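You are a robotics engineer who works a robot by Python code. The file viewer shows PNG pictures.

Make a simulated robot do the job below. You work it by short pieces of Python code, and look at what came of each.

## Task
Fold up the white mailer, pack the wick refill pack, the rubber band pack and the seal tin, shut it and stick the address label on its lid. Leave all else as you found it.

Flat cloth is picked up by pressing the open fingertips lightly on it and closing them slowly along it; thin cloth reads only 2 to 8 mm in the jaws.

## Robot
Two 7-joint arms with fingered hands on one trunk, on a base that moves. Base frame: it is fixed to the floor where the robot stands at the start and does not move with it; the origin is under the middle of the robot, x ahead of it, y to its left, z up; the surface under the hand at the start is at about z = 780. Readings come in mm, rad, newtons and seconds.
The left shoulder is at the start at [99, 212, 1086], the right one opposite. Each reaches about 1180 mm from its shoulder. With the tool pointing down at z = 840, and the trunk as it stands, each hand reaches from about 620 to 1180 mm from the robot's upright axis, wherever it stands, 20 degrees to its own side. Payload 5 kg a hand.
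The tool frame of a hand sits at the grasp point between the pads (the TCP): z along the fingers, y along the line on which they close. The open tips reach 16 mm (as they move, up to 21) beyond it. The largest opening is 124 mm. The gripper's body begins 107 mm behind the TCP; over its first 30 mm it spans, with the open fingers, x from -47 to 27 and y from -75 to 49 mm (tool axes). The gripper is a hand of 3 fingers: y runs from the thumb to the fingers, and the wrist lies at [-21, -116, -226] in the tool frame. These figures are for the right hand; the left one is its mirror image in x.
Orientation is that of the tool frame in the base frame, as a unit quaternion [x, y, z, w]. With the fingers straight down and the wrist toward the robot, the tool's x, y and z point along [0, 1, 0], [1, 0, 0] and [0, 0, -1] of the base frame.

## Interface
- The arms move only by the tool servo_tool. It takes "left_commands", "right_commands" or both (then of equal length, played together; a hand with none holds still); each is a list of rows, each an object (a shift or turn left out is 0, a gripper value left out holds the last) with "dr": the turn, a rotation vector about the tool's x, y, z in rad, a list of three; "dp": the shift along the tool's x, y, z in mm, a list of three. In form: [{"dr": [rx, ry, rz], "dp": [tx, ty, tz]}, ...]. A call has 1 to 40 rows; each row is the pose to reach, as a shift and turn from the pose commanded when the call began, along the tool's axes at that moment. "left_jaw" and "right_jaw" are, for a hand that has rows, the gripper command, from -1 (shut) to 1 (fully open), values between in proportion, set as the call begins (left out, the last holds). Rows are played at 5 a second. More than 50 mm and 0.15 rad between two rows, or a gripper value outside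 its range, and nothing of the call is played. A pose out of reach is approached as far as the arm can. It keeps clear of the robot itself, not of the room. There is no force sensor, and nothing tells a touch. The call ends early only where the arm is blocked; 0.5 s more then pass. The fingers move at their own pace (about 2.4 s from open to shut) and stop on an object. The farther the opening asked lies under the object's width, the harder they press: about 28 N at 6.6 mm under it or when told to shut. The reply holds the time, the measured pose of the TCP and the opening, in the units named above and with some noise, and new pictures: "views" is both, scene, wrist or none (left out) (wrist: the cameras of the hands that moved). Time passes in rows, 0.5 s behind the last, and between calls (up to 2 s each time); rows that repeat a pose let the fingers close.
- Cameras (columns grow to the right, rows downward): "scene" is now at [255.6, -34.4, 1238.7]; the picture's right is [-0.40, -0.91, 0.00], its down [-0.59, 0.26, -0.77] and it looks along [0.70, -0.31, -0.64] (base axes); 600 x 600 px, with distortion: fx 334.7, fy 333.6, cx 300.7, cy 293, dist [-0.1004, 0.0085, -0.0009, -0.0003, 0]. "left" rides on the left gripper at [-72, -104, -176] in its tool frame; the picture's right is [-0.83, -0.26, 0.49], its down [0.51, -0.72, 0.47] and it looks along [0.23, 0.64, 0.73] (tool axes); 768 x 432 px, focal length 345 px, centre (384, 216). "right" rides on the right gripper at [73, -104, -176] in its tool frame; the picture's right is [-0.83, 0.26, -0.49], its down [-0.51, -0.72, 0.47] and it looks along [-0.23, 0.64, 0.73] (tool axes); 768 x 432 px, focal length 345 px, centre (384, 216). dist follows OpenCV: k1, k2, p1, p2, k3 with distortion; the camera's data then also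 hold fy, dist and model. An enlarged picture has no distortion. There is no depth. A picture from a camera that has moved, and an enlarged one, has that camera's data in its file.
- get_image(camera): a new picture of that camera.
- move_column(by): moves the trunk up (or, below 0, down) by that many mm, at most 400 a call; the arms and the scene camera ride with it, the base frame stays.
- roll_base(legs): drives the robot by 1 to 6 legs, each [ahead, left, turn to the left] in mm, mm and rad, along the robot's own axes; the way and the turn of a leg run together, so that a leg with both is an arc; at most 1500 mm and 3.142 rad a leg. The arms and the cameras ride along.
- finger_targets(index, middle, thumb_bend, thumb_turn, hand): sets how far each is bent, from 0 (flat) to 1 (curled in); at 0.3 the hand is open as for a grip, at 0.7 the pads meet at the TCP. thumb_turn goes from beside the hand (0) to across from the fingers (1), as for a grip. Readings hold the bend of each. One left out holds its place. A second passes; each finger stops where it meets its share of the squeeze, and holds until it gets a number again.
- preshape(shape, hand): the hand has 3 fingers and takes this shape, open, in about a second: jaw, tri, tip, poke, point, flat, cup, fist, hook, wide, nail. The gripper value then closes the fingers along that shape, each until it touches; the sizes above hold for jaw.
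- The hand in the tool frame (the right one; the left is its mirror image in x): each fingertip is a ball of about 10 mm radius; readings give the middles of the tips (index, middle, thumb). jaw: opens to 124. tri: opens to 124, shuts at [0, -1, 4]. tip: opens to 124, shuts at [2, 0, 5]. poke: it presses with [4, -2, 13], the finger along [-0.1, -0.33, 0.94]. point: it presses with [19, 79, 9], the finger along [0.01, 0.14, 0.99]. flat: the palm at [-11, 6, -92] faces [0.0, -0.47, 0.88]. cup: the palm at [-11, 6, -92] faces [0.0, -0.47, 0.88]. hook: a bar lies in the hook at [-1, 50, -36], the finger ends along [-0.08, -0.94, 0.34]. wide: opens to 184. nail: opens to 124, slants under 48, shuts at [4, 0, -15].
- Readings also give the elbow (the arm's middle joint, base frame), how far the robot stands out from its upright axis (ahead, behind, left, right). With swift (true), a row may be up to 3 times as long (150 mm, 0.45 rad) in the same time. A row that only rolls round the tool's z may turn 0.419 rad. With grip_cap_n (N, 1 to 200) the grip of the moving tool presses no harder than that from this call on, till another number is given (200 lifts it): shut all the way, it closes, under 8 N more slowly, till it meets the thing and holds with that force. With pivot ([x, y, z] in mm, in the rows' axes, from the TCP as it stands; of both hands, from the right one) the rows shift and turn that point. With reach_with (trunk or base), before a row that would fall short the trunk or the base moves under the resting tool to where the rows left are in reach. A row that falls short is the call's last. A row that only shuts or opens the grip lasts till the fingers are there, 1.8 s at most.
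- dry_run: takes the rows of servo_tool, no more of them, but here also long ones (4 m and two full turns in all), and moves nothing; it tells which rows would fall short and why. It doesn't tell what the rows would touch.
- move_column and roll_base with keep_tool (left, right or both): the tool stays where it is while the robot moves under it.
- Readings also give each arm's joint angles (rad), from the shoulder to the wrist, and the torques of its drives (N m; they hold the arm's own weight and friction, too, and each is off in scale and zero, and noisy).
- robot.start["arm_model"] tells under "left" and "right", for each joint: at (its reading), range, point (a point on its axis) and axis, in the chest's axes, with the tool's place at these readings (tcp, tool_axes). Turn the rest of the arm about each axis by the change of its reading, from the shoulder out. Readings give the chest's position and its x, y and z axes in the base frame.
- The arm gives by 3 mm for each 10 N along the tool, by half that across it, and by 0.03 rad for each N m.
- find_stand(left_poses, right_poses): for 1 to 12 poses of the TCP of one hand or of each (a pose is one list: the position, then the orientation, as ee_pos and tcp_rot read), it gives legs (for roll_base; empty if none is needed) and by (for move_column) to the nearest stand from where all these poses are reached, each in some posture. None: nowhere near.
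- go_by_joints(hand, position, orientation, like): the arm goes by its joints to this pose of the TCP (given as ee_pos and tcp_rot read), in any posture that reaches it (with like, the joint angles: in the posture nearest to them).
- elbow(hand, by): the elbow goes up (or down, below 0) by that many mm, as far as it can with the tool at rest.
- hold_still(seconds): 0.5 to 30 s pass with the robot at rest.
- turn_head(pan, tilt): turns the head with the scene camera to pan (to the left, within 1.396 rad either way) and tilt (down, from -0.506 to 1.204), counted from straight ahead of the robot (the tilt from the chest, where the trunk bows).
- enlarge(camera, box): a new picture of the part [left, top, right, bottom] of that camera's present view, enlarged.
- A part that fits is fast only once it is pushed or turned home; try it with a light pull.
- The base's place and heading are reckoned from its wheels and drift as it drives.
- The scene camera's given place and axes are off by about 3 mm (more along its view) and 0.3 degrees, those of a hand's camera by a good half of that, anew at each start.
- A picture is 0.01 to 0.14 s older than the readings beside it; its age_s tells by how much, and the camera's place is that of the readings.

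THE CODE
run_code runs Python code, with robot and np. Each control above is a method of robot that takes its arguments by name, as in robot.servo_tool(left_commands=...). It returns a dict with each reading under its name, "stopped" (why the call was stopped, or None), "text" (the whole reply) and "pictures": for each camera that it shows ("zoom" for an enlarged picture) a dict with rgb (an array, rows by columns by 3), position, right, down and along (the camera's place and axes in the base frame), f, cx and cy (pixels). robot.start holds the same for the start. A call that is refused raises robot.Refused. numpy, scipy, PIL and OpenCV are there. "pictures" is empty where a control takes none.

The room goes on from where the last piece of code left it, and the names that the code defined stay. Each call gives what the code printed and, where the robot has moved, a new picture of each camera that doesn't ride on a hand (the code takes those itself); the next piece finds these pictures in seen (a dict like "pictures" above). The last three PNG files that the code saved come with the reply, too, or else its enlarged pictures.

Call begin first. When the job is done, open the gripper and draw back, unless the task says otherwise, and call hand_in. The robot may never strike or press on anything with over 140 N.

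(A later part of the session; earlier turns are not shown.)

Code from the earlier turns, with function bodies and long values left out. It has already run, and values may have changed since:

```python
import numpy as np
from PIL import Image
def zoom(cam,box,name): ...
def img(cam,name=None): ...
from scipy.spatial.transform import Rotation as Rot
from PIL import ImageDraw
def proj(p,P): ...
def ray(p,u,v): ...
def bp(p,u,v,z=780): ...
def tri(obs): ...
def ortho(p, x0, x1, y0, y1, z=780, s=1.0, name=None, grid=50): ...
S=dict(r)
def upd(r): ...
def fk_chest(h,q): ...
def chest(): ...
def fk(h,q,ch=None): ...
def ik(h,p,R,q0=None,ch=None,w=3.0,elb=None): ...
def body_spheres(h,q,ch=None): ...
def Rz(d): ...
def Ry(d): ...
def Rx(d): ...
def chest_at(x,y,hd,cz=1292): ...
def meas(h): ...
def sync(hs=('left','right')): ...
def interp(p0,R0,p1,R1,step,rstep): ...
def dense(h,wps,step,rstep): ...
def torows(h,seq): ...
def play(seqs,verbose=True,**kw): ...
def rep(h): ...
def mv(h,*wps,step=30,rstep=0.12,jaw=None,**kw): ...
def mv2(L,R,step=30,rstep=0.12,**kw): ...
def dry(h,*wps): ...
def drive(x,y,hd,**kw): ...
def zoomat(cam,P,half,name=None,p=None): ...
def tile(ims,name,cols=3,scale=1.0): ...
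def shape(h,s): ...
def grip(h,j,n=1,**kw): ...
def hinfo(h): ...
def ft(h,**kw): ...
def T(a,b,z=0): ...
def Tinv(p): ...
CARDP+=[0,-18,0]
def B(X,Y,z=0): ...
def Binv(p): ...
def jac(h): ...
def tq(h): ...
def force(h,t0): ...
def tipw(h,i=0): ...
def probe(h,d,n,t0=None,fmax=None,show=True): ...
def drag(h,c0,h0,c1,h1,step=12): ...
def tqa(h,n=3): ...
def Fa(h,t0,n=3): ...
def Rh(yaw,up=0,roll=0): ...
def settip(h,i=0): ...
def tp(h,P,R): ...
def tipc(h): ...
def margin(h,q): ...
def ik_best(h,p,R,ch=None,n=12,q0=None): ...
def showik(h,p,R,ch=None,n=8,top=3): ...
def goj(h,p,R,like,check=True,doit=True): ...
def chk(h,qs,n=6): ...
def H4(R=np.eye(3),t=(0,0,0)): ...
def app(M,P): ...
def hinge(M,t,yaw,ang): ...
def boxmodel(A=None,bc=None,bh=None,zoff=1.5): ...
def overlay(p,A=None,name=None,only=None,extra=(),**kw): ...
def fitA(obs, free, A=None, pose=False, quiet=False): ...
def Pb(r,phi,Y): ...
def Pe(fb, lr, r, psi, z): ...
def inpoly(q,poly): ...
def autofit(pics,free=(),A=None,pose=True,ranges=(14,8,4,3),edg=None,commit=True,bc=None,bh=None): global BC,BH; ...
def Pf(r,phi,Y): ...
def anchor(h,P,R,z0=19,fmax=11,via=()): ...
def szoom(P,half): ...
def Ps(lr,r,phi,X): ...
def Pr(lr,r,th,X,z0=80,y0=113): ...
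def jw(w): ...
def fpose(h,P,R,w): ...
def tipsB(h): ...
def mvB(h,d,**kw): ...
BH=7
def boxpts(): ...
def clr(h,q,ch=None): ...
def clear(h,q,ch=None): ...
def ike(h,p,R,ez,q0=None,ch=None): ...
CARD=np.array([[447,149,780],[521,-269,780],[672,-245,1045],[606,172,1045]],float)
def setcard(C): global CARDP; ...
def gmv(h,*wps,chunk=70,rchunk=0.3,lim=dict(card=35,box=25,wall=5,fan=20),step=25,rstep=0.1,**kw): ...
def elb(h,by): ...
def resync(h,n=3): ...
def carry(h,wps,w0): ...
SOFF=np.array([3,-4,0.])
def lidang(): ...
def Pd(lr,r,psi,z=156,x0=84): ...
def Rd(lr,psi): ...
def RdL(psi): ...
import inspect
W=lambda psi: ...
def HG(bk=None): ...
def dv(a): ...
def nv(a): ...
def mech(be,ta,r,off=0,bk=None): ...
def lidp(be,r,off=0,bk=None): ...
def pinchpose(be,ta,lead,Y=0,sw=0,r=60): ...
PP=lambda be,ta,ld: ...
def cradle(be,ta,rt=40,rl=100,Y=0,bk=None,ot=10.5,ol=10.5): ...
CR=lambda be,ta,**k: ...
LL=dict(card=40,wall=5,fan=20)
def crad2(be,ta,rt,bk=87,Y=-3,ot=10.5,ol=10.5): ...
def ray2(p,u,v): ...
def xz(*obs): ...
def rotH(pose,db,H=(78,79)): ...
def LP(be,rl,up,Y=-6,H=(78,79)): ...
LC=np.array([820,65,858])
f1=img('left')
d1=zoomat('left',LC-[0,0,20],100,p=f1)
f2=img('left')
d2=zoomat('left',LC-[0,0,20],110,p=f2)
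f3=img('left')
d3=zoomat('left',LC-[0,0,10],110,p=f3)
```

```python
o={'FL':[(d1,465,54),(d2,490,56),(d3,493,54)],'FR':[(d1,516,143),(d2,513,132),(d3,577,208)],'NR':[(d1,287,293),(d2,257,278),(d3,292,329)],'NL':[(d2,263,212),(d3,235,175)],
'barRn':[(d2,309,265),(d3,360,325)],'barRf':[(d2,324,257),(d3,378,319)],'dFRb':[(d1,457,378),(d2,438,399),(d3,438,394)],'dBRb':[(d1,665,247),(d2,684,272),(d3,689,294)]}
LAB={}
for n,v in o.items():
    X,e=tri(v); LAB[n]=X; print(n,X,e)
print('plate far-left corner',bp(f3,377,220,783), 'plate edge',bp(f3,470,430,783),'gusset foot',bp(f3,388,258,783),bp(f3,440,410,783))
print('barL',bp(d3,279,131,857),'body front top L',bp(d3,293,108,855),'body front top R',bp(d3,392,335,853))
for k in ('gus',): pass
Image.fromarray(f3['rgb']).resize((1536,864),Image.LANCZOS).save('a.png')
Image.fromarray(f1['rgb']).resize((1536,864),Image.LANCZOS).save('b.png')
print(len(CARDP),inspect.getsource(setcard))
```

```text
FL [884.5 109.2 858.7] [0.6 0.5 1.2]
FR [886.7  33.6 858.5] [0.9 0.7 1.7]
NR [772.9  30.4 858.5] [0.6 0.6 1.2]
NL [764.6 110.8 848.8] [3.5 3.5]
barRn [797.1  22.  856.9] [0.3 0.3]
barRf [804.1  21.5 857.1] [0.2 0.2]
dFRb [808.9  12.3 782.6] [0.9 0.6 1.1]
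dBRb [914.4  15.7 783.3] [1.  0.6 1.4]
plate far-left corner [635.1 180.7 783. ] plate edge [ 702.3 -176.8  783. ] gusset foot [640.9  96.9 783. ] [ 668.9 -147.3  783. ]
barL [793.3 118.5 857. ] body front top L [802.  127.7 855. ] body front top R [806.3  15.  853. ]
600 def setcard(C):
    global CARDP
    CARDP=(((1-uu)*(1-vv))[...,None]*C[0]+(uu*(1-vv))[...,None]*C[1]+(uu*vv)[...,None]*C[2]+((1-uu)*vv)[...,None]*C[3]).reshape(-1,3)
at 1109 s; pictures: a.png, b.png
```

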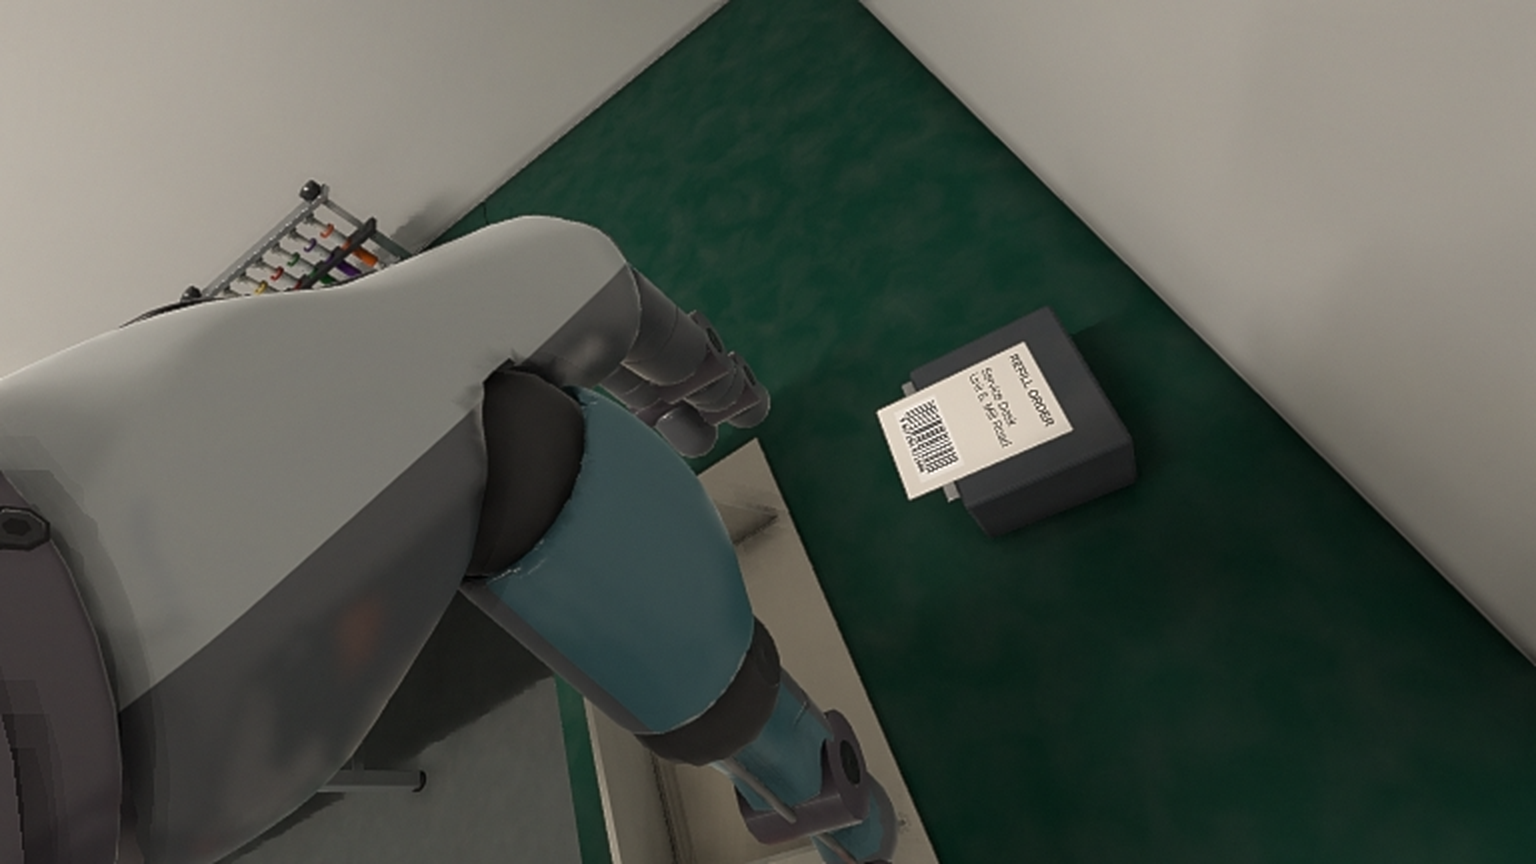

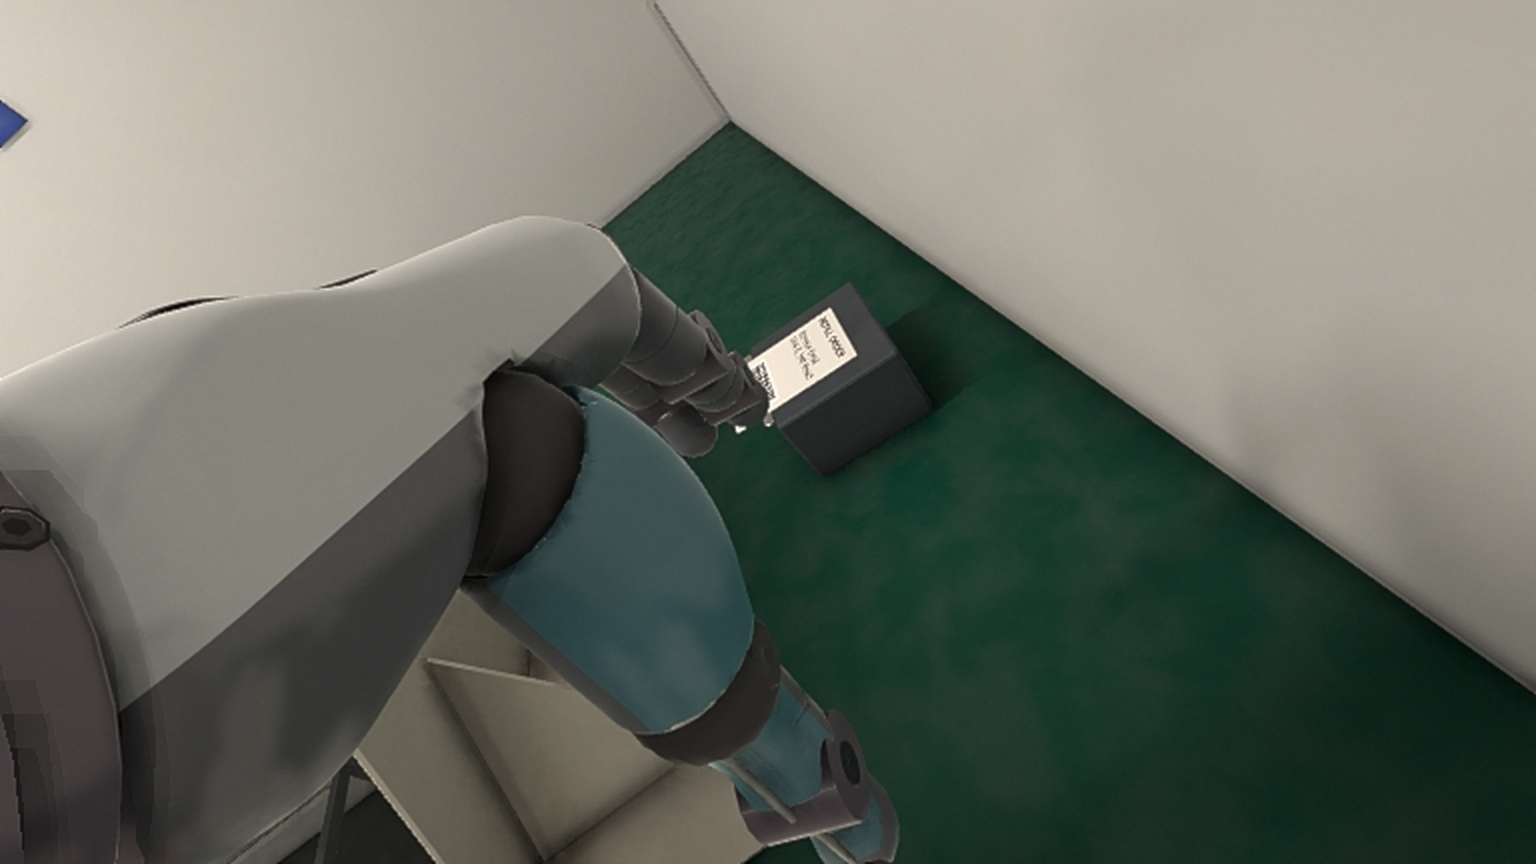

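```python
gmv('left',(np.array([760,-200,1170]),Rh(60,5)),(np.array([640,-300,1200]),Rh(15,10)),(np.array([560,-330,1200]),Rh(-10,10)),lim=LL)
def RP(psi,th=0,roll=0): return Rh(psi-180,-90+th)@Rz(roll)
print(RP(90).round(2))
PK=np.array([783,50,858.5])
for st in [(-53,-658,4),(50,-500,9),(30,-350,9),(50,-550,35),(20,-400,35),(0,-200,9)]:
    ch=chest_at(*st,1300); print(st)
    showik('right',PK,RP(88),ch,n=10,top=3)
```

```text
left pos [ 560.3 -330.1 1202.9] err [ 0.3 -0.1  2.9] rerr [ 5. -1.  2.] w 118.0 clr card 232 fing, box 448 thumb, fan 989 cam, wall 424 fing, table 449 thumb q [2.22, 1.33, -1.69, 2.24, 1.19, -1.05, 0.79]
elbow [90.6, 21.8, 1355.6]
[[ 1.  0. -0.]
 [ 0. -0.  1.]
 [ 0. -1. -0.]]
(-53, -658, 4)
   [1.55, -0.4, -1.57, 0.5, -1.23, 0.48, -0.9] e 138 m 0.00 elbow [ 393.6 -618.6 1121.1] card -28 wrist, box 165 fore, fan 545 upper, wall 260 cam, table 31 fing
   [1.55, -0.4, -1.57, 0.5, 1.91, -0.48, 2.24] e 138 m 0.00 elbow [ 393.6 -618.6 1121.1] card -28 wrist, box 165 fore, fan 545 upper, wall 260 cam, table 31 fing
   [1.66, -0.4, -1.96, 0.69, 1.32, -0.19, -3.0] e 164 m 0.00 elbow [ 407.2 -620.1 1152.2] card -42 wrist, box 183 fore, fan 548 upper, wall 307 fing, table 27 fing
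(50, -500, 9)
   [1.48, -0.1, -1.46, 0.85, -1.43, 0.58, -0.79] e 0 m 0.30 elbow [ 541.5 -549.9 1076.6] card -17 fore, box 153 upper, fan 648 upper, wall 141 cam, table -1 fing
   [1.4, -0.12, -1.29, 0.85, 1.53, -0.66, 2.36] e 0 m 0.28 elbow [ 524.9 -546.2 1050.6] card -18 fore, box 129 upper, fan 648 upper, wall 141 cam, table -1 fing
   [-1.15, 2.57, 1.13, 1.84, -1.49, 0.21, -0.22] e 332 m 0.00 elbow [ 590.6 -865.  1288.3] card 51 thumb, box 203 wrist, fan 511 upper, wall 261 cam, table 133 fing
(30, -350, 9)
   [1.42, 0.21, -1.39, 1.19, -1.5, 0.63, -0.75] e 0 m 0.62 elbow [ 536.4 -552.5 1053.9] card -16 fore, box 131 upper, fan 737 upper, wall 141 cam, table -1 fing
   [1.2, 0.13, -0.98, 1.19, 1.31, -0.88, 2.36] e 0 m 0.53 elbow [ 480.9 -523.5  977.2] card -22 fore, box 79 upper, fan 750 upper, wall 141 cam, table -1 fing
   [1.55, -0.33, 1.92, 0.03, 2.17, 1.12, -1.67] e 98 m 0.00 elbow [ 515.6 -363.4 1095.1] card -42 fore, box 253 upper, fan 829 upper, wall 33 cam, table -34 fing
(50, -550, 35)
   [1.45, 0.4, -1.38, 1.16, -1.7, 0.47, -0.37] e 0 m 0.81 elbow [ 634.9 -589.1 1076.3] card 4 fore, box 152 fore, fan 639 upper, wall 141 cam, table -1 fing
   [1.04, 0.08, -0.41, 1.16, 0.86, -0.98, 2.43] e 0 m 0.48 elbow [ 490.3 -528.1  931.7] card -17 fore, box 38 upper, fan 651 upper, wall 141 cam, table -1 fing
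   [-1.15, 2.57, 0.98, 1.53, -1.55, 0.09, 0.04] e 121 m 0.00 elbow [ 696.1 -643.6 1283.6] card 20 fore, box 238 fore, fan 643 upper, wall 168 cam, table 65 fing
(20, -400, 35)
   [1.33, 0.69, -1.27, 1.42, -1.65, 0.5, -0.47] e 0 m 1.09 elbow [ 611.9 -583.2 1070.5] card 0 fore, box 146 upper, fan 728 upper, wall 141 cam, table -1 fing
   [0.87, 0.27, -0.29, 1.42, 0.98, -1.1, 2.39] e 0 m 0.62 elbow [ 456.6 -493.9  897.1] card -31 fore, box 62 upper, fan 766 upper, wall 141 cam, table -1 fing
   [2.06, -0.39, 2.54, 1.42, -0.9, -1.18, 0.74] e 0 m 0.01 elbow [ 464.8 -148.3 1308.8] card -44 fore, box 361 fore, fan 904 upper, wall 141 cam, table -1 fing
(0, -200, 9)
   [1.35, 0.45, -1.27, 1.33, -1.41, 0.73, -0.91] e 0 m 0.86 elbow [ 484.1 -518.9 1045.6] card -28 fore, box 139 upper, fan 778 upper, wall 141 cam, table -1 fing
   [1.11, 0.32, -0.82, 1.33, 1.39, -1.01, 2.23] e 0 m 0.72 elbow [ 428.7 -475.3  960.9] card -43 fore, box 119 upper, fan 818 upper, wall 141 cam, table -1 fing
   [1.95, -0.4, 2.57, 1.06, -1.25, -1.33, 0.77] e 58 m 0.00 elbow [ 505.8 -163.2 1256.6] card -38 fore, box 342 fore, fan 998 upper, wall 85 cam, table -21 fing
at 1118 s; pictures: scene
```

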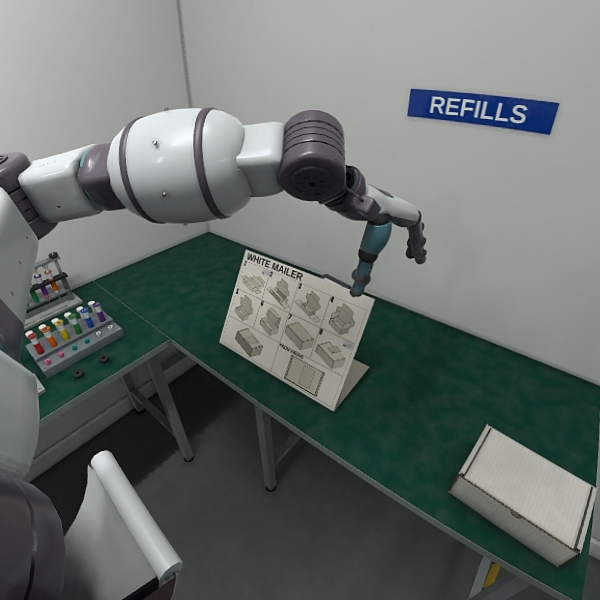

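```python
PK=np.array([782,90,858.5])
for st in [(-53,-658,4),(0,-350,9),(-20,-200,9),(-30,-100,5),(-30,-200,25)]:
    ch=chest_at(*st,1300); print(st)
    for psi in (-60,-75):
        showik('left',PK,RP(psi),ch,n=8,top=2); print()
print('place')
ch=chest_at(-53,-658,4,1300)
Rpl=Rz(BH)@Ry(24)@RP(-67)
showik('left',B(-40,0,122),Rpl,ch,n=10,top=3)
```

```text
(-53, -658, 4)
   [1.44, 0.7, 0.19, 0.16, 1.01, -1.49, 1.24] e 79 m 0.12 elbow [ 299.2 -108.2 1142.4] card -22 fore, box 528 upper, fan 991 upper, wall 244 cam, table 22 fing
   [1.45, 0.68, 0.41, 0.16, 0.79, -1.5, 1.23] e 79 m 0.12 elbow [ 299.4 -108.3 1142.4] card -22 fore, box 528 upper, fan 989 upper, wall 244 cam, table 22 fing

   [1.47, 0.72, -0.15, 0.16, 1.26, -1.57, 1.12] e 120 m 0.12 elbow [ 304.9 -109.2 1152.3] card -26 fore, box 531 upper, fan 994 upper, wall 235 cam, table 34 fing
   [1.51, 0.77, -0.9, 0.16, 1.98, -1.51, 1.12] e 120 m 0.12 elbow [ 304.7 -108.9 1152.5] card -26 fore, box 532 upper, fan 1000 upper, wall 235 cam, table 34 fing

(0, -350, 9)
   [1.24, 0.88, -1.04, 1.15, -1.0, 0.99, -1.42] e 0 m 1.02 elbow [ 223.3  254.  1088.6] card 37 fore, box 690 fing, fan 1314 upper, wall 169 cam, table -1 fing
   [1.01, 0.72, -0.51, 1.15, 1.74, -1.21, 1.82] e 0 m 0.79 elbow [ 214.6  206.  1010.2] card 24 fore, box 690 fing, fan 1295 upper, wall 169 cam, table -1 fing

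   [1.4, 0.77, -1.21, 0.86, -0.87, 1.27, -1.71] e 0 m 0.73 elbow [ 288.4  224.1 1109.3] card 31 fore, box 699 fing, fan 1303 upper, wall 120 cam, table -1 fing
   [1.22, 0.68, -0.71, 0.86, 1.88, -1.43, 1.52] e 0 m 0.58 elbow [ 280.3  194.3 1051.5] card 19 fore, box 699 fing, fan 1291 upper, wall 120 cam, table -1 fing

(-20, -200, 9)
   [1.23, 0.79, -1.08, 1.34, -1.2, 0.81, -1.14] e 0 m 1.17 elbow [ 229.5  376.1 1066.2] card 65 fore, box 690 fing, fan 1454 upper, wall 169 cam, table -1 fing
   [1.37, 0.83, -1.31, 1.34, -1.03, 0.72, -1.21] e 0 m 1.17 elbow [ 243.1  389.1 1104.4] card 67 fore, box 690 fing, fan 1459 upper, wall 169 cam, table -1 fing

   [1.35, 0.71, -1.16, 1.11, -1.02, 1.08, -1.47] e 0 m 0.93 elbow [ 276.3  352.5 1082.3] card 76 fore, box 699 fing, fan 1446 upper, wall 120 cam, table -1 fing
   [1.16, 0.61, -0.74, 1.11, 1.79, -1.26, 1.75] e 0 m 0.75 elbow [ 262.3  314.9 1018. ] card 64 fore, box 699 fing, fan 1432 upper, wall 120 cam, table -1 fing

(-30, -100, 5)
   [1.23, 0.79, -1.13, 1.46, -1.34, 0.69, -0.93] e 0 m 1.05 elbow [ 256.8  456.7 1063. ] card 74 fore, box 690 fing, fan 1525 thumb, wall 169 cam, table -1 fing
   [1.1, 0.74, -0.91, 1.46, -1.48, 0.8, -0.9] e 0 m 1.05 elbow [ 241.9  437.8 1023.4] card 74 fore, box 690 fing, fan 1525 thumb, wall 169 cam, table -1 fing

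   [1.29, 0.72, -1.13, 1.26, -1.13, 0.95, -1.31] e 0 m 1.05 elbow [ 290.4  433.3 1068.1] card 96 fore, box 699 fing, fan 1535 thumb, wall 120 cam, table -1 fing
   [1.12, 0.63, -0.79, 1.26, 1.76, -1.12, 1.9] e 0 m 0.89 elbow [ 272.6  400.7 1010.2] card 90 fore, box 699 fing, fan 1524 upper, wall 120 cam, table -1 fing

(-30, -200, 25)
   [1.4, 0.41, -1.23, 1.08, -1.2, 0.92, -1.23] e 0 m 0.81 elbow [ 219.1  323.7 1060.6] card 53 fore, box 690 fing, fan 1448 upper, wall 169 cam, table -1 fing
   [1.25, 0.33, -0.89, 1.08, 1.64, -1.08, 1.95] e 0 m 0.73 elbow [ 209.2  286.  1007.7] card 44 fore, box 690 fing, fan 1434 upper, wall 169 cam, table -1 fing

   [1.5, 0.28, -1.31, 0.76, -1.01, 1.2, -1.59] e 0 m 0.68 elbow [ 275.8  284.1 1090.4] card 53 fore, box 699 fing, fan 1435 upper, wall 120 cam, table -1 fing
   [1.38, 0.22, -0.94, 0.76, 1.78, -1.32, 1.61] e 0 m 0.62 elbow [ 268.7  258.2 1049.7] card 43 fore, box 699 fing, fan 1424 upper, wall 120 cam, table -1 fing

place
   [1.31, 0.73, -1.28, 1.91, -1.64, 0.84, -0.07] e 0 m 0.60 elbow [ 275.5 -128.  1069.9] card 158 fore, box -11 fing, fan 727 fing, wall 427 cam, table 58 fing
   [0.76, 0.33, -0.48, 1.91, 1.13, -1.49, 2.89] e 0 m 0.11 elbow [ 172.7 -291.9  875.3] card 184 fore, box -11 fing, fan 727 fing, wall 427 cam, table 30 upper
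   [2.27, 0.41, -2.57, 1.91, -2.32, -0.21, 1.16] e 0 m 0.00 elbow [ 412.1 -240.9 1397.6] card 198 fore, box -11 fing, fan 727 fing, wall 427 cam, table 58 fing
at 1118 s; pictures: none, as the robot has not moved
```

```python
gmv('right',(np.array([560,-880,1170]),Rh(10,10)),lim=LL)
pT=np.array([680,-480,1150]); RT=RP(-50,0)
ch=None
showik('left',pT,RT,None,n=8,top=4)
goj('left',pT,RT,[1.6,0.9,-1.2,1.8,-1.5,0.6,-0.3],check=True,doit=False)
```

```text
right pos [ 558.2 -880.4 1171.5] err [-1.8 -0.4  1.5] rerr [ 1. -0. -2.] w 56.4 clr card 637 fing, box 352 thumb, fan 201 upper, wall 510 fing, table 416 thumb q [2.39, 1.31, -1.93, 2.38, 1.01, -1.11, 1.12]
elbow [186.1, -1308.6, 1372.1]
   [1.46, 1.07, -1.12, 2.02, -1.68, 0.78, -0.08] e 0 m 0.50 elbow [ 193.4  -24.6 1214.7] card 156 palm, box 251 fing, fan 931 fing, wall 392 cam, table 289 fing
   [-0.62, 2.21, 0.69, 2.02, -1.15, 0.18, -0.28] e 0 m 0.36 elbow [ 222.3  -56.3 1461.7] card 156 palm, box 251 fing, fan 931 fing, wall 392 cam, table 290 fing
   [0.87, 0.49, -0.16, 2.02, 1.12, -1.5, 2.84] e 0 m 0.16 elbow [ 213.7 -207.5  965.1] card 156 palm, box 251 fing, fan 931 fing, wall 392 cam, table 120 upper
   [2.36, 1.02, -2.24, 2.01, 1.79, -0.3, 3.0] e 1 m 0.00 elbow [ 213.   -35.3 1411.4] card 155 palm, box 252 fing, fan 932 fing, wall 390 cam, table 290 fing
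target [1.57, 1.09, -1.26, 2.02, -1.65, 0.72, -0.07] 0.0
0.0 [ 560.  -329.3 1201.7] card 231 fing, box 449 thumb, fan 990 cam, wall 423 fing, table 449 thumb
0.17 [ 651.4 -335.6 1263.9] card 244 thumb, box 473 thumb, fan 990 cam, wall 382 fing, table 475 upper
0.33 [ 692.4 -373.4 1325.3] card 272 thumb, box 451 cam, fan 989 fing, wall 390 fing, table 471 upper
0.5 [ 692.5 -431.  1349.8] card 242 cam, box 437 cam, fan 927 fing, wall 399 thumb, table 446 cam
0.67 [ 675.2 -483.8 1319.9] card 207 cam, box 397 fing, fan 877 fing, wall 407 thumb, table 437 cam
0.83 [ 666.4 -505.7 1243.6] card 193 cam, box 307 fing, fan 875 fing, wall 413 thumb, table 374 fing
1.0 [ 680. -480. 1150.] card 156 palm, box 251 fing, fan 931 fing, wall 392 cam, table 289 fing
at 1121 s; pictures: scene
```

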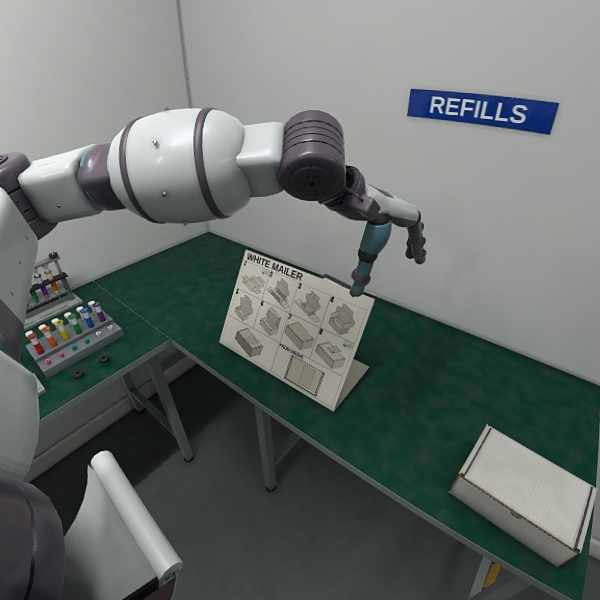

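```python
goj('left',np.array([670,-480,1180]),RT,[1.6,1.1,-1.26,2.0,-1.65,0.7,-0.07],check=False,doit=True)
shape('left','tip')
upd(robot.turn_head(pan=0.35,tilt=0.3))
grip('left',jw(30),3); print(S['left_gripper_width'],S['left_fingertips'])
za=szoom(meas('left')[0]-meas('left')[1][:,2]*50,70)
grip('left',-1,3); print(S['left_gripper_width'],S['left_fingertips'])
zb=szoom(meas('left')[0]-meas('left')[1][:,2]*50,70); zl=img('left')
grip('left',jw(30),3); zl2=img('left')
tile([Image.fromarray(k['rgb']) for k in (za,zb,zl2,zl)],'a.png',2,1)
```

```text
target [1.62, 1.11, -1.26, 2.05, -1.63, 0.75, -0.04] 0.0
None
left pos [ 669.7 -479.5 1178.8] err [-0.3  0.5 -1.2] rerr [-1. -0.  7.] w 118.0 clr card 173 fing, box 276 fing, fan 930 fing, wall 402 cam, table 319 fing q [1.6, 1.11, -1.22, 2.05, -1.64, 0.77, -0.03]
31.0 [[-0.9, 24.5, 4.8], [13.6, -4.9, -56.5], [-0.1, -26.2, 2.5]]
0.0 [[-4.4, 5.5, 5.7], [12.9, -4.1, -62.6], [1.3, -7.4, 2.9]]
at 1136 s; pictures: scene, a.png
```

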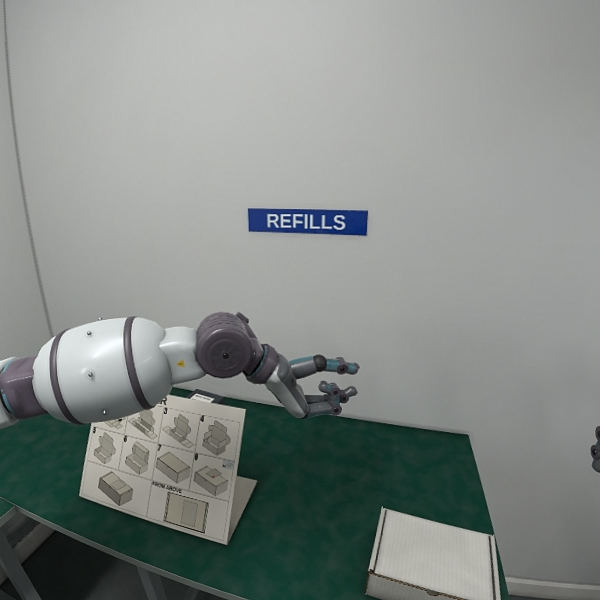

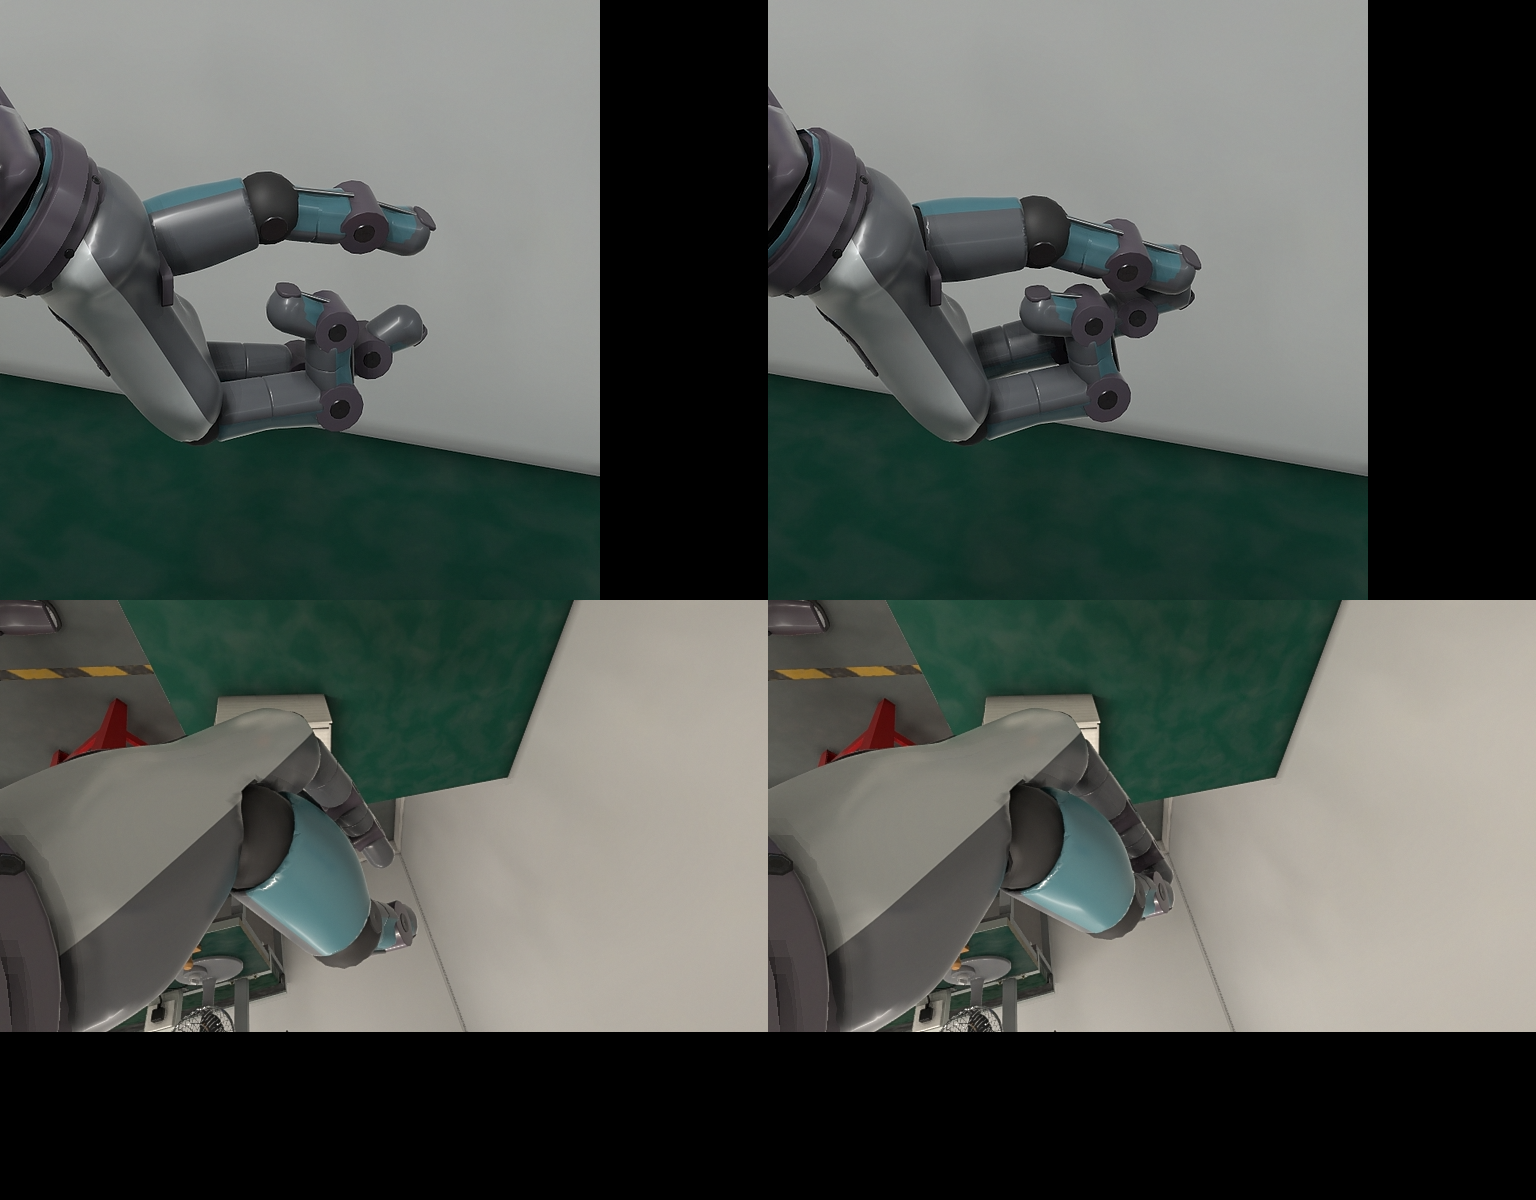

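```python
for cap in (5,10):
    grip('left',jw(12),2)
    grip('left',-1,4,grip_cap_n=cap); print(cap,S['left_gripper_width'],S['left_fingertips'])
    upd(robot.hold_still(seconds=1)); print(cap,S['left_gripper_width'],S['left_fingertips'])
for w in (12,6,3,1):
    grip('left',jw(w),3); print(w,S['left_gripper_width'],S['left_fingertips'])
grip('left',jw(30),2)
p=upd(robot.turn_head(pan=1.2,tilt=0.55))
Image.fromarray(img('scene')['rgb']).resize((900,900)).save('a.png')
```

```text
5 0.1 [[-4.5, 6.3, 6.1], [13.0, -5.6, -60.2], [-0.3, -10.1, 4.4]]
5 0.1 [[-3.8, 5.0, 5.8], [12.8, -4.8, -58.4], [0.0, -11.2, 3.9]]
10 0.0 [[-3.6, 6.0, 4.9], [12.7, -5.1, -67.4], [-0.1, -7.5, 2.7]]
10 0.0 [[-3.6, 6.0, 4.9], [13.1, -2.4, -72.0], [-0.1, -7.5, 2.7]]
12 13.5 [[-2.4, 16.3, 5.0], [12.8, -3.8, -56.6], [0.2, -16.9, 2.8]]
6 5.5 [[-2.6, 10.9, 5.0], [12.8, -3.8, -56.6], [0.1, -12.1, 3.4]]
3 3.7 [[-2.6, 10.9, 5.0], [12.8, -3.8, -56.6], [-0.5, -13.2, 4.8]]
1 0.0 [[-4.4, 6.0, 5.4], [13.2, -4.3, -62.7], [-0.2, -7.6, 4.3]]
at 1152 s; pictures: scene, a.png
```

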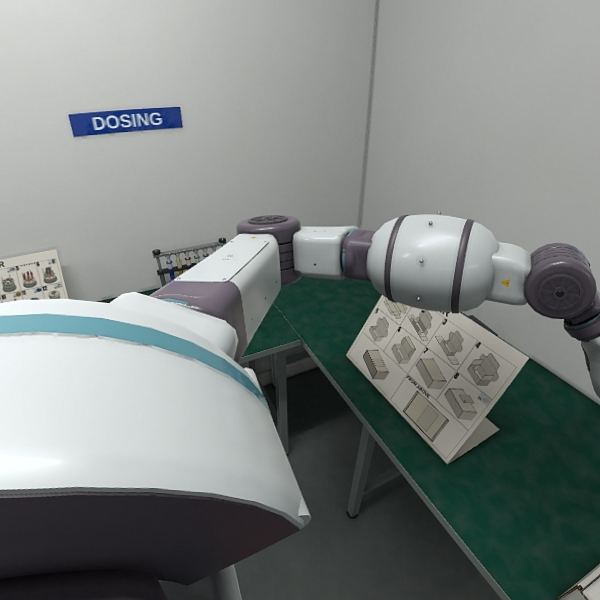

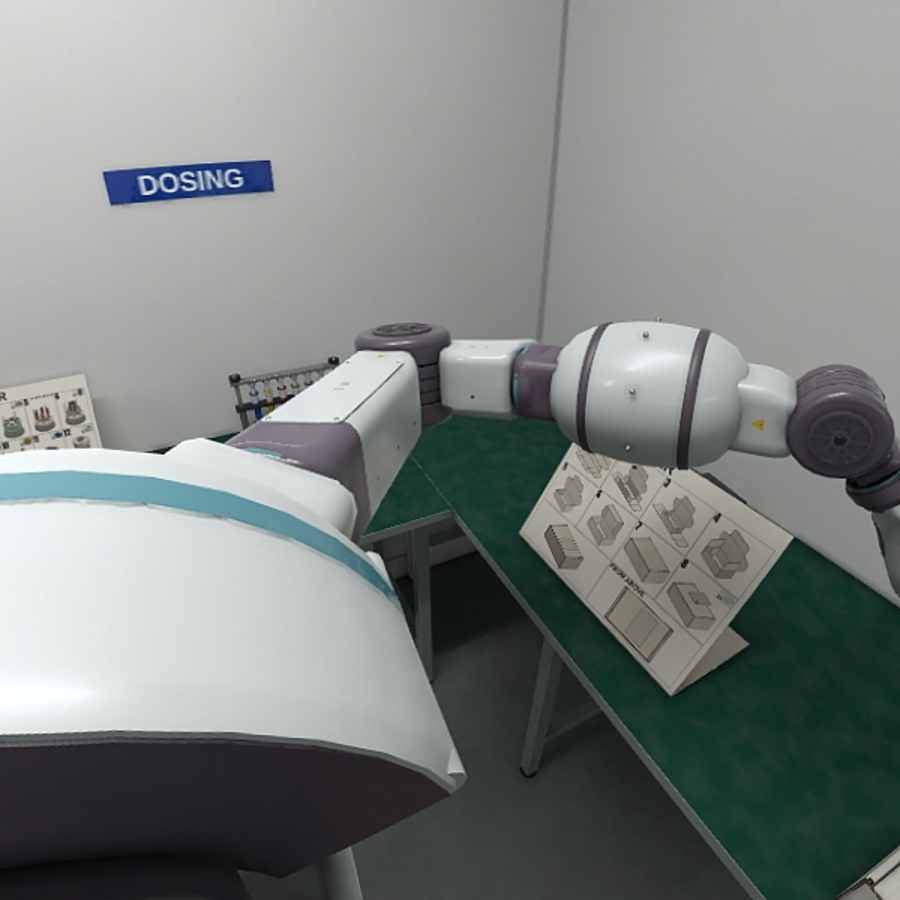

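```python
STAND0=list(S['robot x, y, heading']); print(STAND0)
upd(robot.turn_head(pan=0.5,tilt=0.55))
drive(-20,-240,8)
rep('left'); rep('right')
s1=img('scene'); upd(robot.turn_head(pan=1.1,tilt=0.45)); s2=img('scene'); zl=img('left')
im=Image.fromarray(s1['rgb']); dr=ImageDraw.Draw(im)
s1c=dict(s1); s1c['position']=s1['position']+SOFF
for X in list(CARD)+[LAB['FL'],LAB['FR'],LAB['NR']]:
    u,v=proj(s1c,np.array(X,float)); dr.ellipse([u-2,v-2,u+2,v+2],outline='red')
tile([im,Image.fromarray(s2['rgb']),Image.fromarray(zl['rgb'])],'a.png',2,1)
```

```text
[-53.1, -657.7, 0.069]
drive None [-17.9, -242.9, 0.121]
left pos [ 690.7  -22.5 1179.8] err [0. 0. 0.] rerr [0. 0. 0.] w 28.7 clr card 55 fing, box 626 fing, fan 1377 fing, wall 321 cam, table 319 fing q [1.6, 1.11, -1.22, 2.05, -1.64, 0.77, -0.03]
right pos [ 603.6 -430.1 1170. ] err [0. 0. 0.] rerr [0. 0. 0.] w 56.4 clr card 242 fing, box 361 thumb, fan 501 upper, wall 395 fing, table 417 thumb q [2.45, 1.31, -1.98, 2.38, 1.02, -1.11, 1.13]
at 1161 s; pictures: scene, a.png
```

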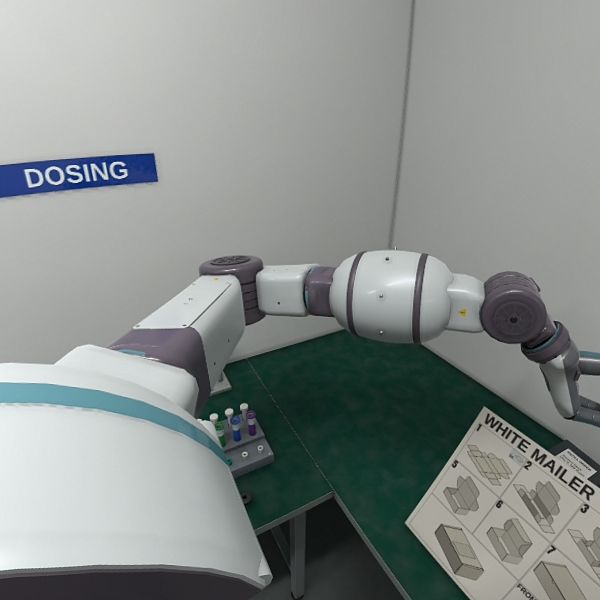

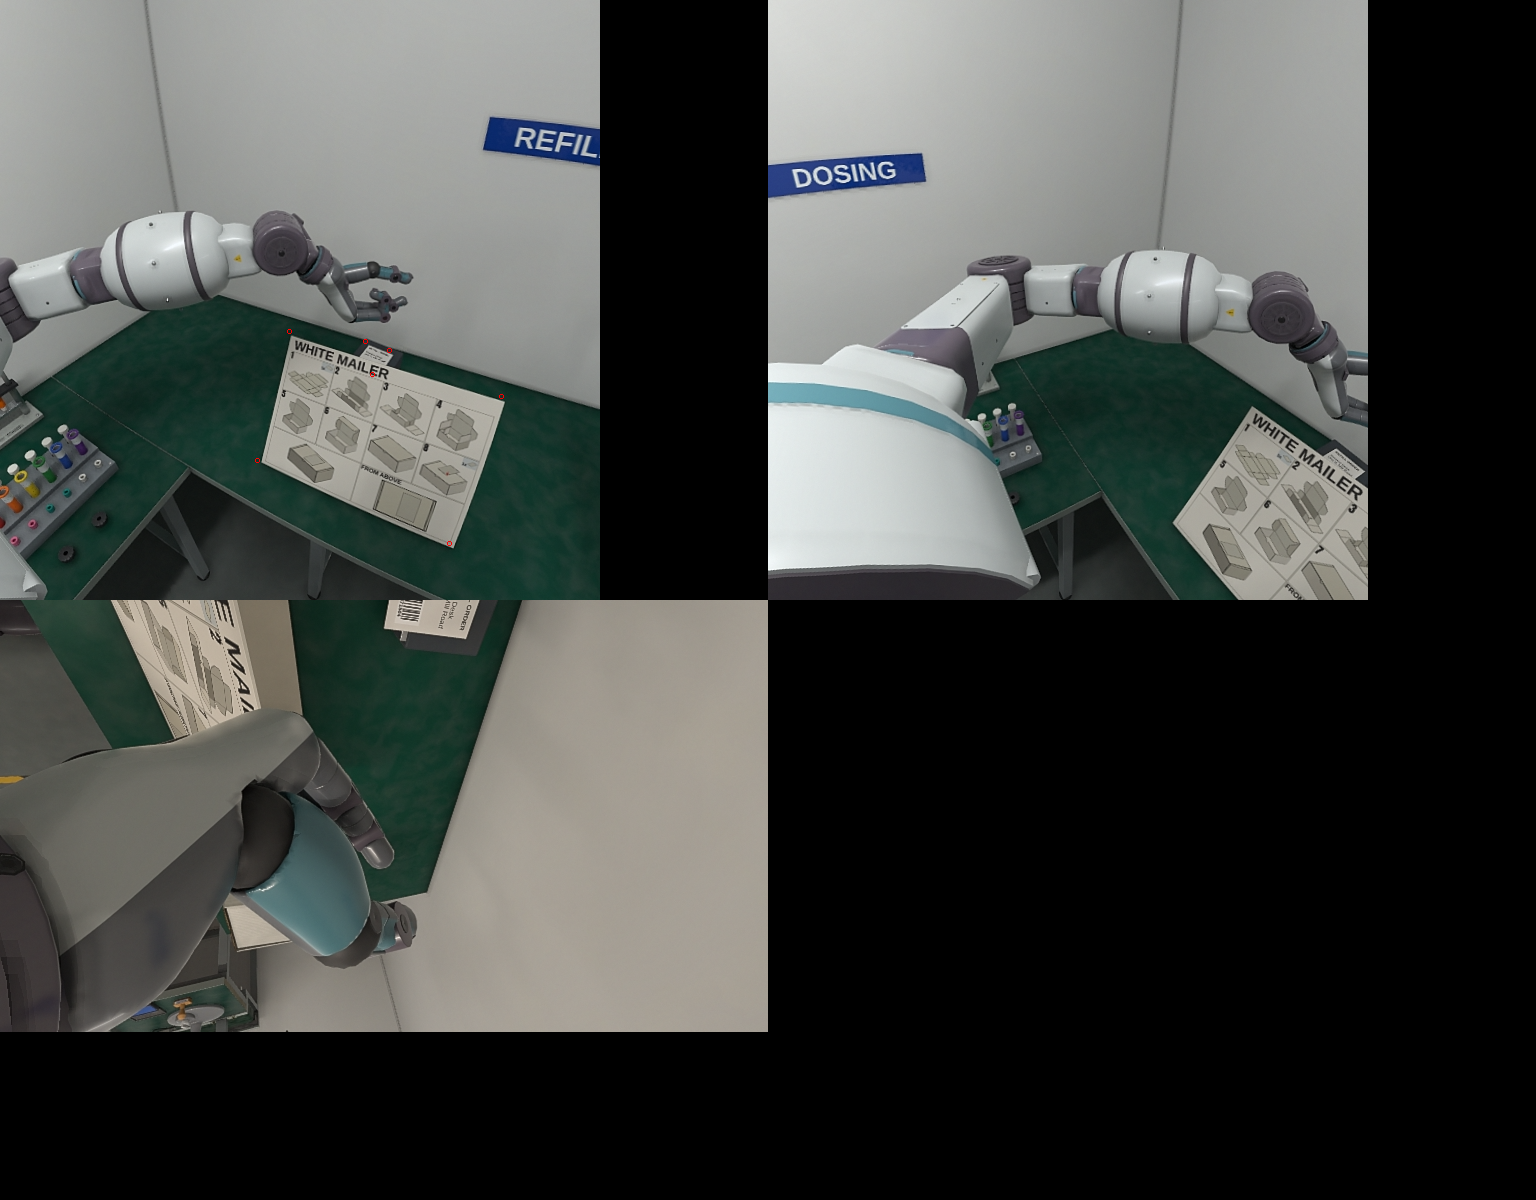

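```python
print('tray',bp(s2,272,462,780),'rack',bp(s2,228,385,780))
CARD2=np.array(CARD,float)+[-3,-8,0]; setcard(CARD2)
resync('left'); resync('right')
n=np.array([-3.6,15,2.0]); n/=np.linalg.norm(n)
ax=np.cross(n,[0,1,0]); QN=Rot.from_rotvec(ax/np.linalg.norm(ax)*np.arccos(n[1])).as_matrix()
RK=RP(-65)@QN; print(RK@n, RK.round(2))
PC=np.array([-1.8,-1,4.2])   # pinch centre in tool frame
def PKp(P,R=None):
    R=RK if R is None else R; return (np.array(P,float)-R@PC,R)
q=np.array(S['left_joint angles'])
for P in [(780,80,1150),(775,140,1000),(765,150,900),(765,135,858),(782,88,858)]:
    q,e=ik('left',*PKp(P),q,w=1); pts=fk('left',q)[0]; print(P,np.round(q,2).tolist(),'e%.0f'%e,pts[3].round(),pts[6].round(),clear('left',q))
q=np.array(S['right_joint angles'])
for p,R in [((760,-400,1150),Rh(40,10)),((840,-280,1050),Rh(70,20)),((840,-220,930),Rh(75,30))]:
    q,e=ik('right',np.array(p,float),R,q,w=1); pts=fk('right',q)[0]; print(p,np.round(q,2).tolist(),'e%.0f'%e,pts[3].round(),pts[6].round(),clear('right',q))
```

```text
tray [227.8 383.7 780. ] rack [171.9 702.5 780. ]
[ 0.  0. -1.] [[-0.9 -0.3  0.4]
 [-0.4  0.  -0.9]
 [ 0.2 -1.  -0.1]]
(780, 80, 1150) [1.58, 0.9, -1.06, 1.38, -1.11, 1.35, -0.75] e0 [ 269.  362. 1221.] [ 706.  237. 1258.] card 109 fing, box 731 fing, fan 1423 upper, wall 131 cam, table 301 fing
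(775, 140, 1000) [1.41, 0.89, -1.08, 1.22, -1.1, 1.29, -1.02] e0 [ 250.  359. 1168.] [ 701.  297. 1108.] card 92 palm, box 753 fing, fan 1421 upper, wall 127 cam, table 151 fing
(765, 150, 900) [1.31, 0.85, -1.08, 1.12, -1.09, 1.24, -1.16] e0 [ 247.  344. 1130.] [ 691.  307. 1008.] card 115 fore, box 756 fing, fan 1416 upper, wall 135 cam, table 51 fing
(765, 135, 858) [1.27, 0.81, -1.09, 1.08, -1.1, 1.2, -1.2] e0 [ 252.  331. 1111.] [691. 292. 966.] card 99 fore, box 741 fing, fan 1412 upper, wall 137 cam, table 9 fing
(782, 88, 858) [1.29, 0.76, -1.11, 1.1, -1.13, 1.16, -1.14] e0 [ 269.  316. 1106.] [708. 245. 966.] card 59 fore, box 694 fing, fan 1406 upper, wall 128 cam, table 9 fing
(760, -400, 1150) [2.24, 1.11, -1.88, 1.87, 1.51, -0.7, 0.26] e0 [ 343. -827. 1377.] [ 687. -489. 1314.] card 220 fing, box 341 thumb, fan 541 upper, wall 239 fing, table 397 thumb
(840, -280, 1050) [1.71, 0.82, -1.42, 1.42, 2.08, -0.72, -0.82] e0 [ 441. -727. 1241.] [ 812. -419. 1192.] card 157 thumb, box 289 fore, fan 593 upper, wall 159 fing, table 285 thumb
(840, -220, 930) [1.41, 0.67, -1.22, 1.26, 2.25, -0.69, -1.23] e0 [ 439. -673. 1128.] [ 819. -382. 1046.] card 102 cam, box 155 fore, fan 624 upper, wall 157 fing, table 152 thumb
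at 1164 s; pictures: scene
```

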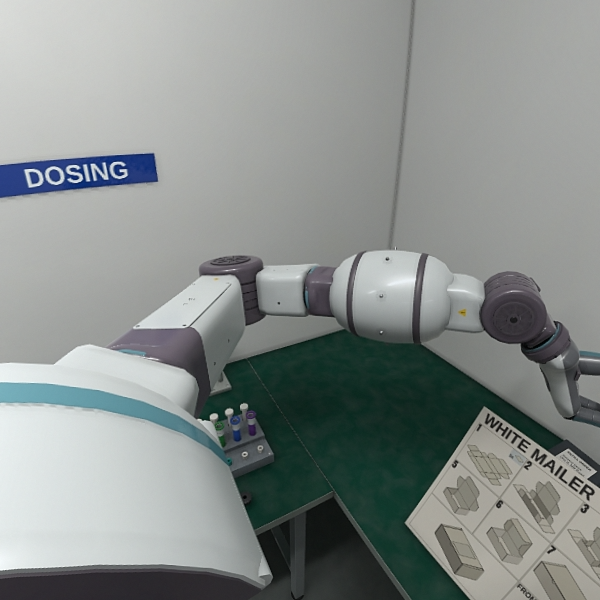

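```python
upd(robot.turn_head(pan=0.25,tilt=0.5))
gmv('left',PKp((780,60,1170)),PKp((775,140,1040)),PKp((768,160,930)),lim=LL)
gmv('right',(np.array([760,-400,1150.]),Rh(40,10)),(np.array([840,-280,1050.]),Rh(70,20)),(np.array([830,-230,920.]),Rh(72,32)),lim=LL)
fl=img('left'); fr=img('right'); LC=np.array([810,70,858])
dl=zoomat('left',LC,130,p=fl); dr_=zoomat('right',LC,80,p=fr)
def mark(p,Xs,col='red'):
    im=Image.fromarray(p['rgb']); d=ImageDraw.Draw(im)
    for X in Xs:
        u,v=proj(p,np.array(X,float)); d.ellipse([u-3,v-3,u+3,v+3],outline=col)
    return im
LAB['NL']=LAB['NR']+LAB['FL']-LAB['FR']
pts=[LAB[k] for k in ('FL','FR','NR','NL')]
tile([mark(k,pts) for k in (fl,dl,fr,dr_)],'a.png',2,1)
```

```text
left pos [765.2 162.2 931.6] err [ 0.7 -0.9  1.6] rerr [ 2. -2. -4.] w 28.7 clr card 120 palm, box 767 fing, fan 1420 upper, wall 132 cam, table 81 fing q [1.39, 0.89, -1.17, 1.14, -1.03, 1.24, -1.15]
elbow [247.7, 356.7, 1153.4]
right pos [ 829.1 -229.2  918.2] err [-0.9  0.8 -1.8] rerr [-1. -0.  3.] w 56.4 clr card 104 cam, box 146 fore, fan 603 upper, wall 168 fing, table 138 thumb q [1.44, 0.73, -1.34, 1.32, 2.41, -0.57, -1.32]
elbow [430.3, -698.5, 1141.4]
at 1182 s; pictures: scene, a.png
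```

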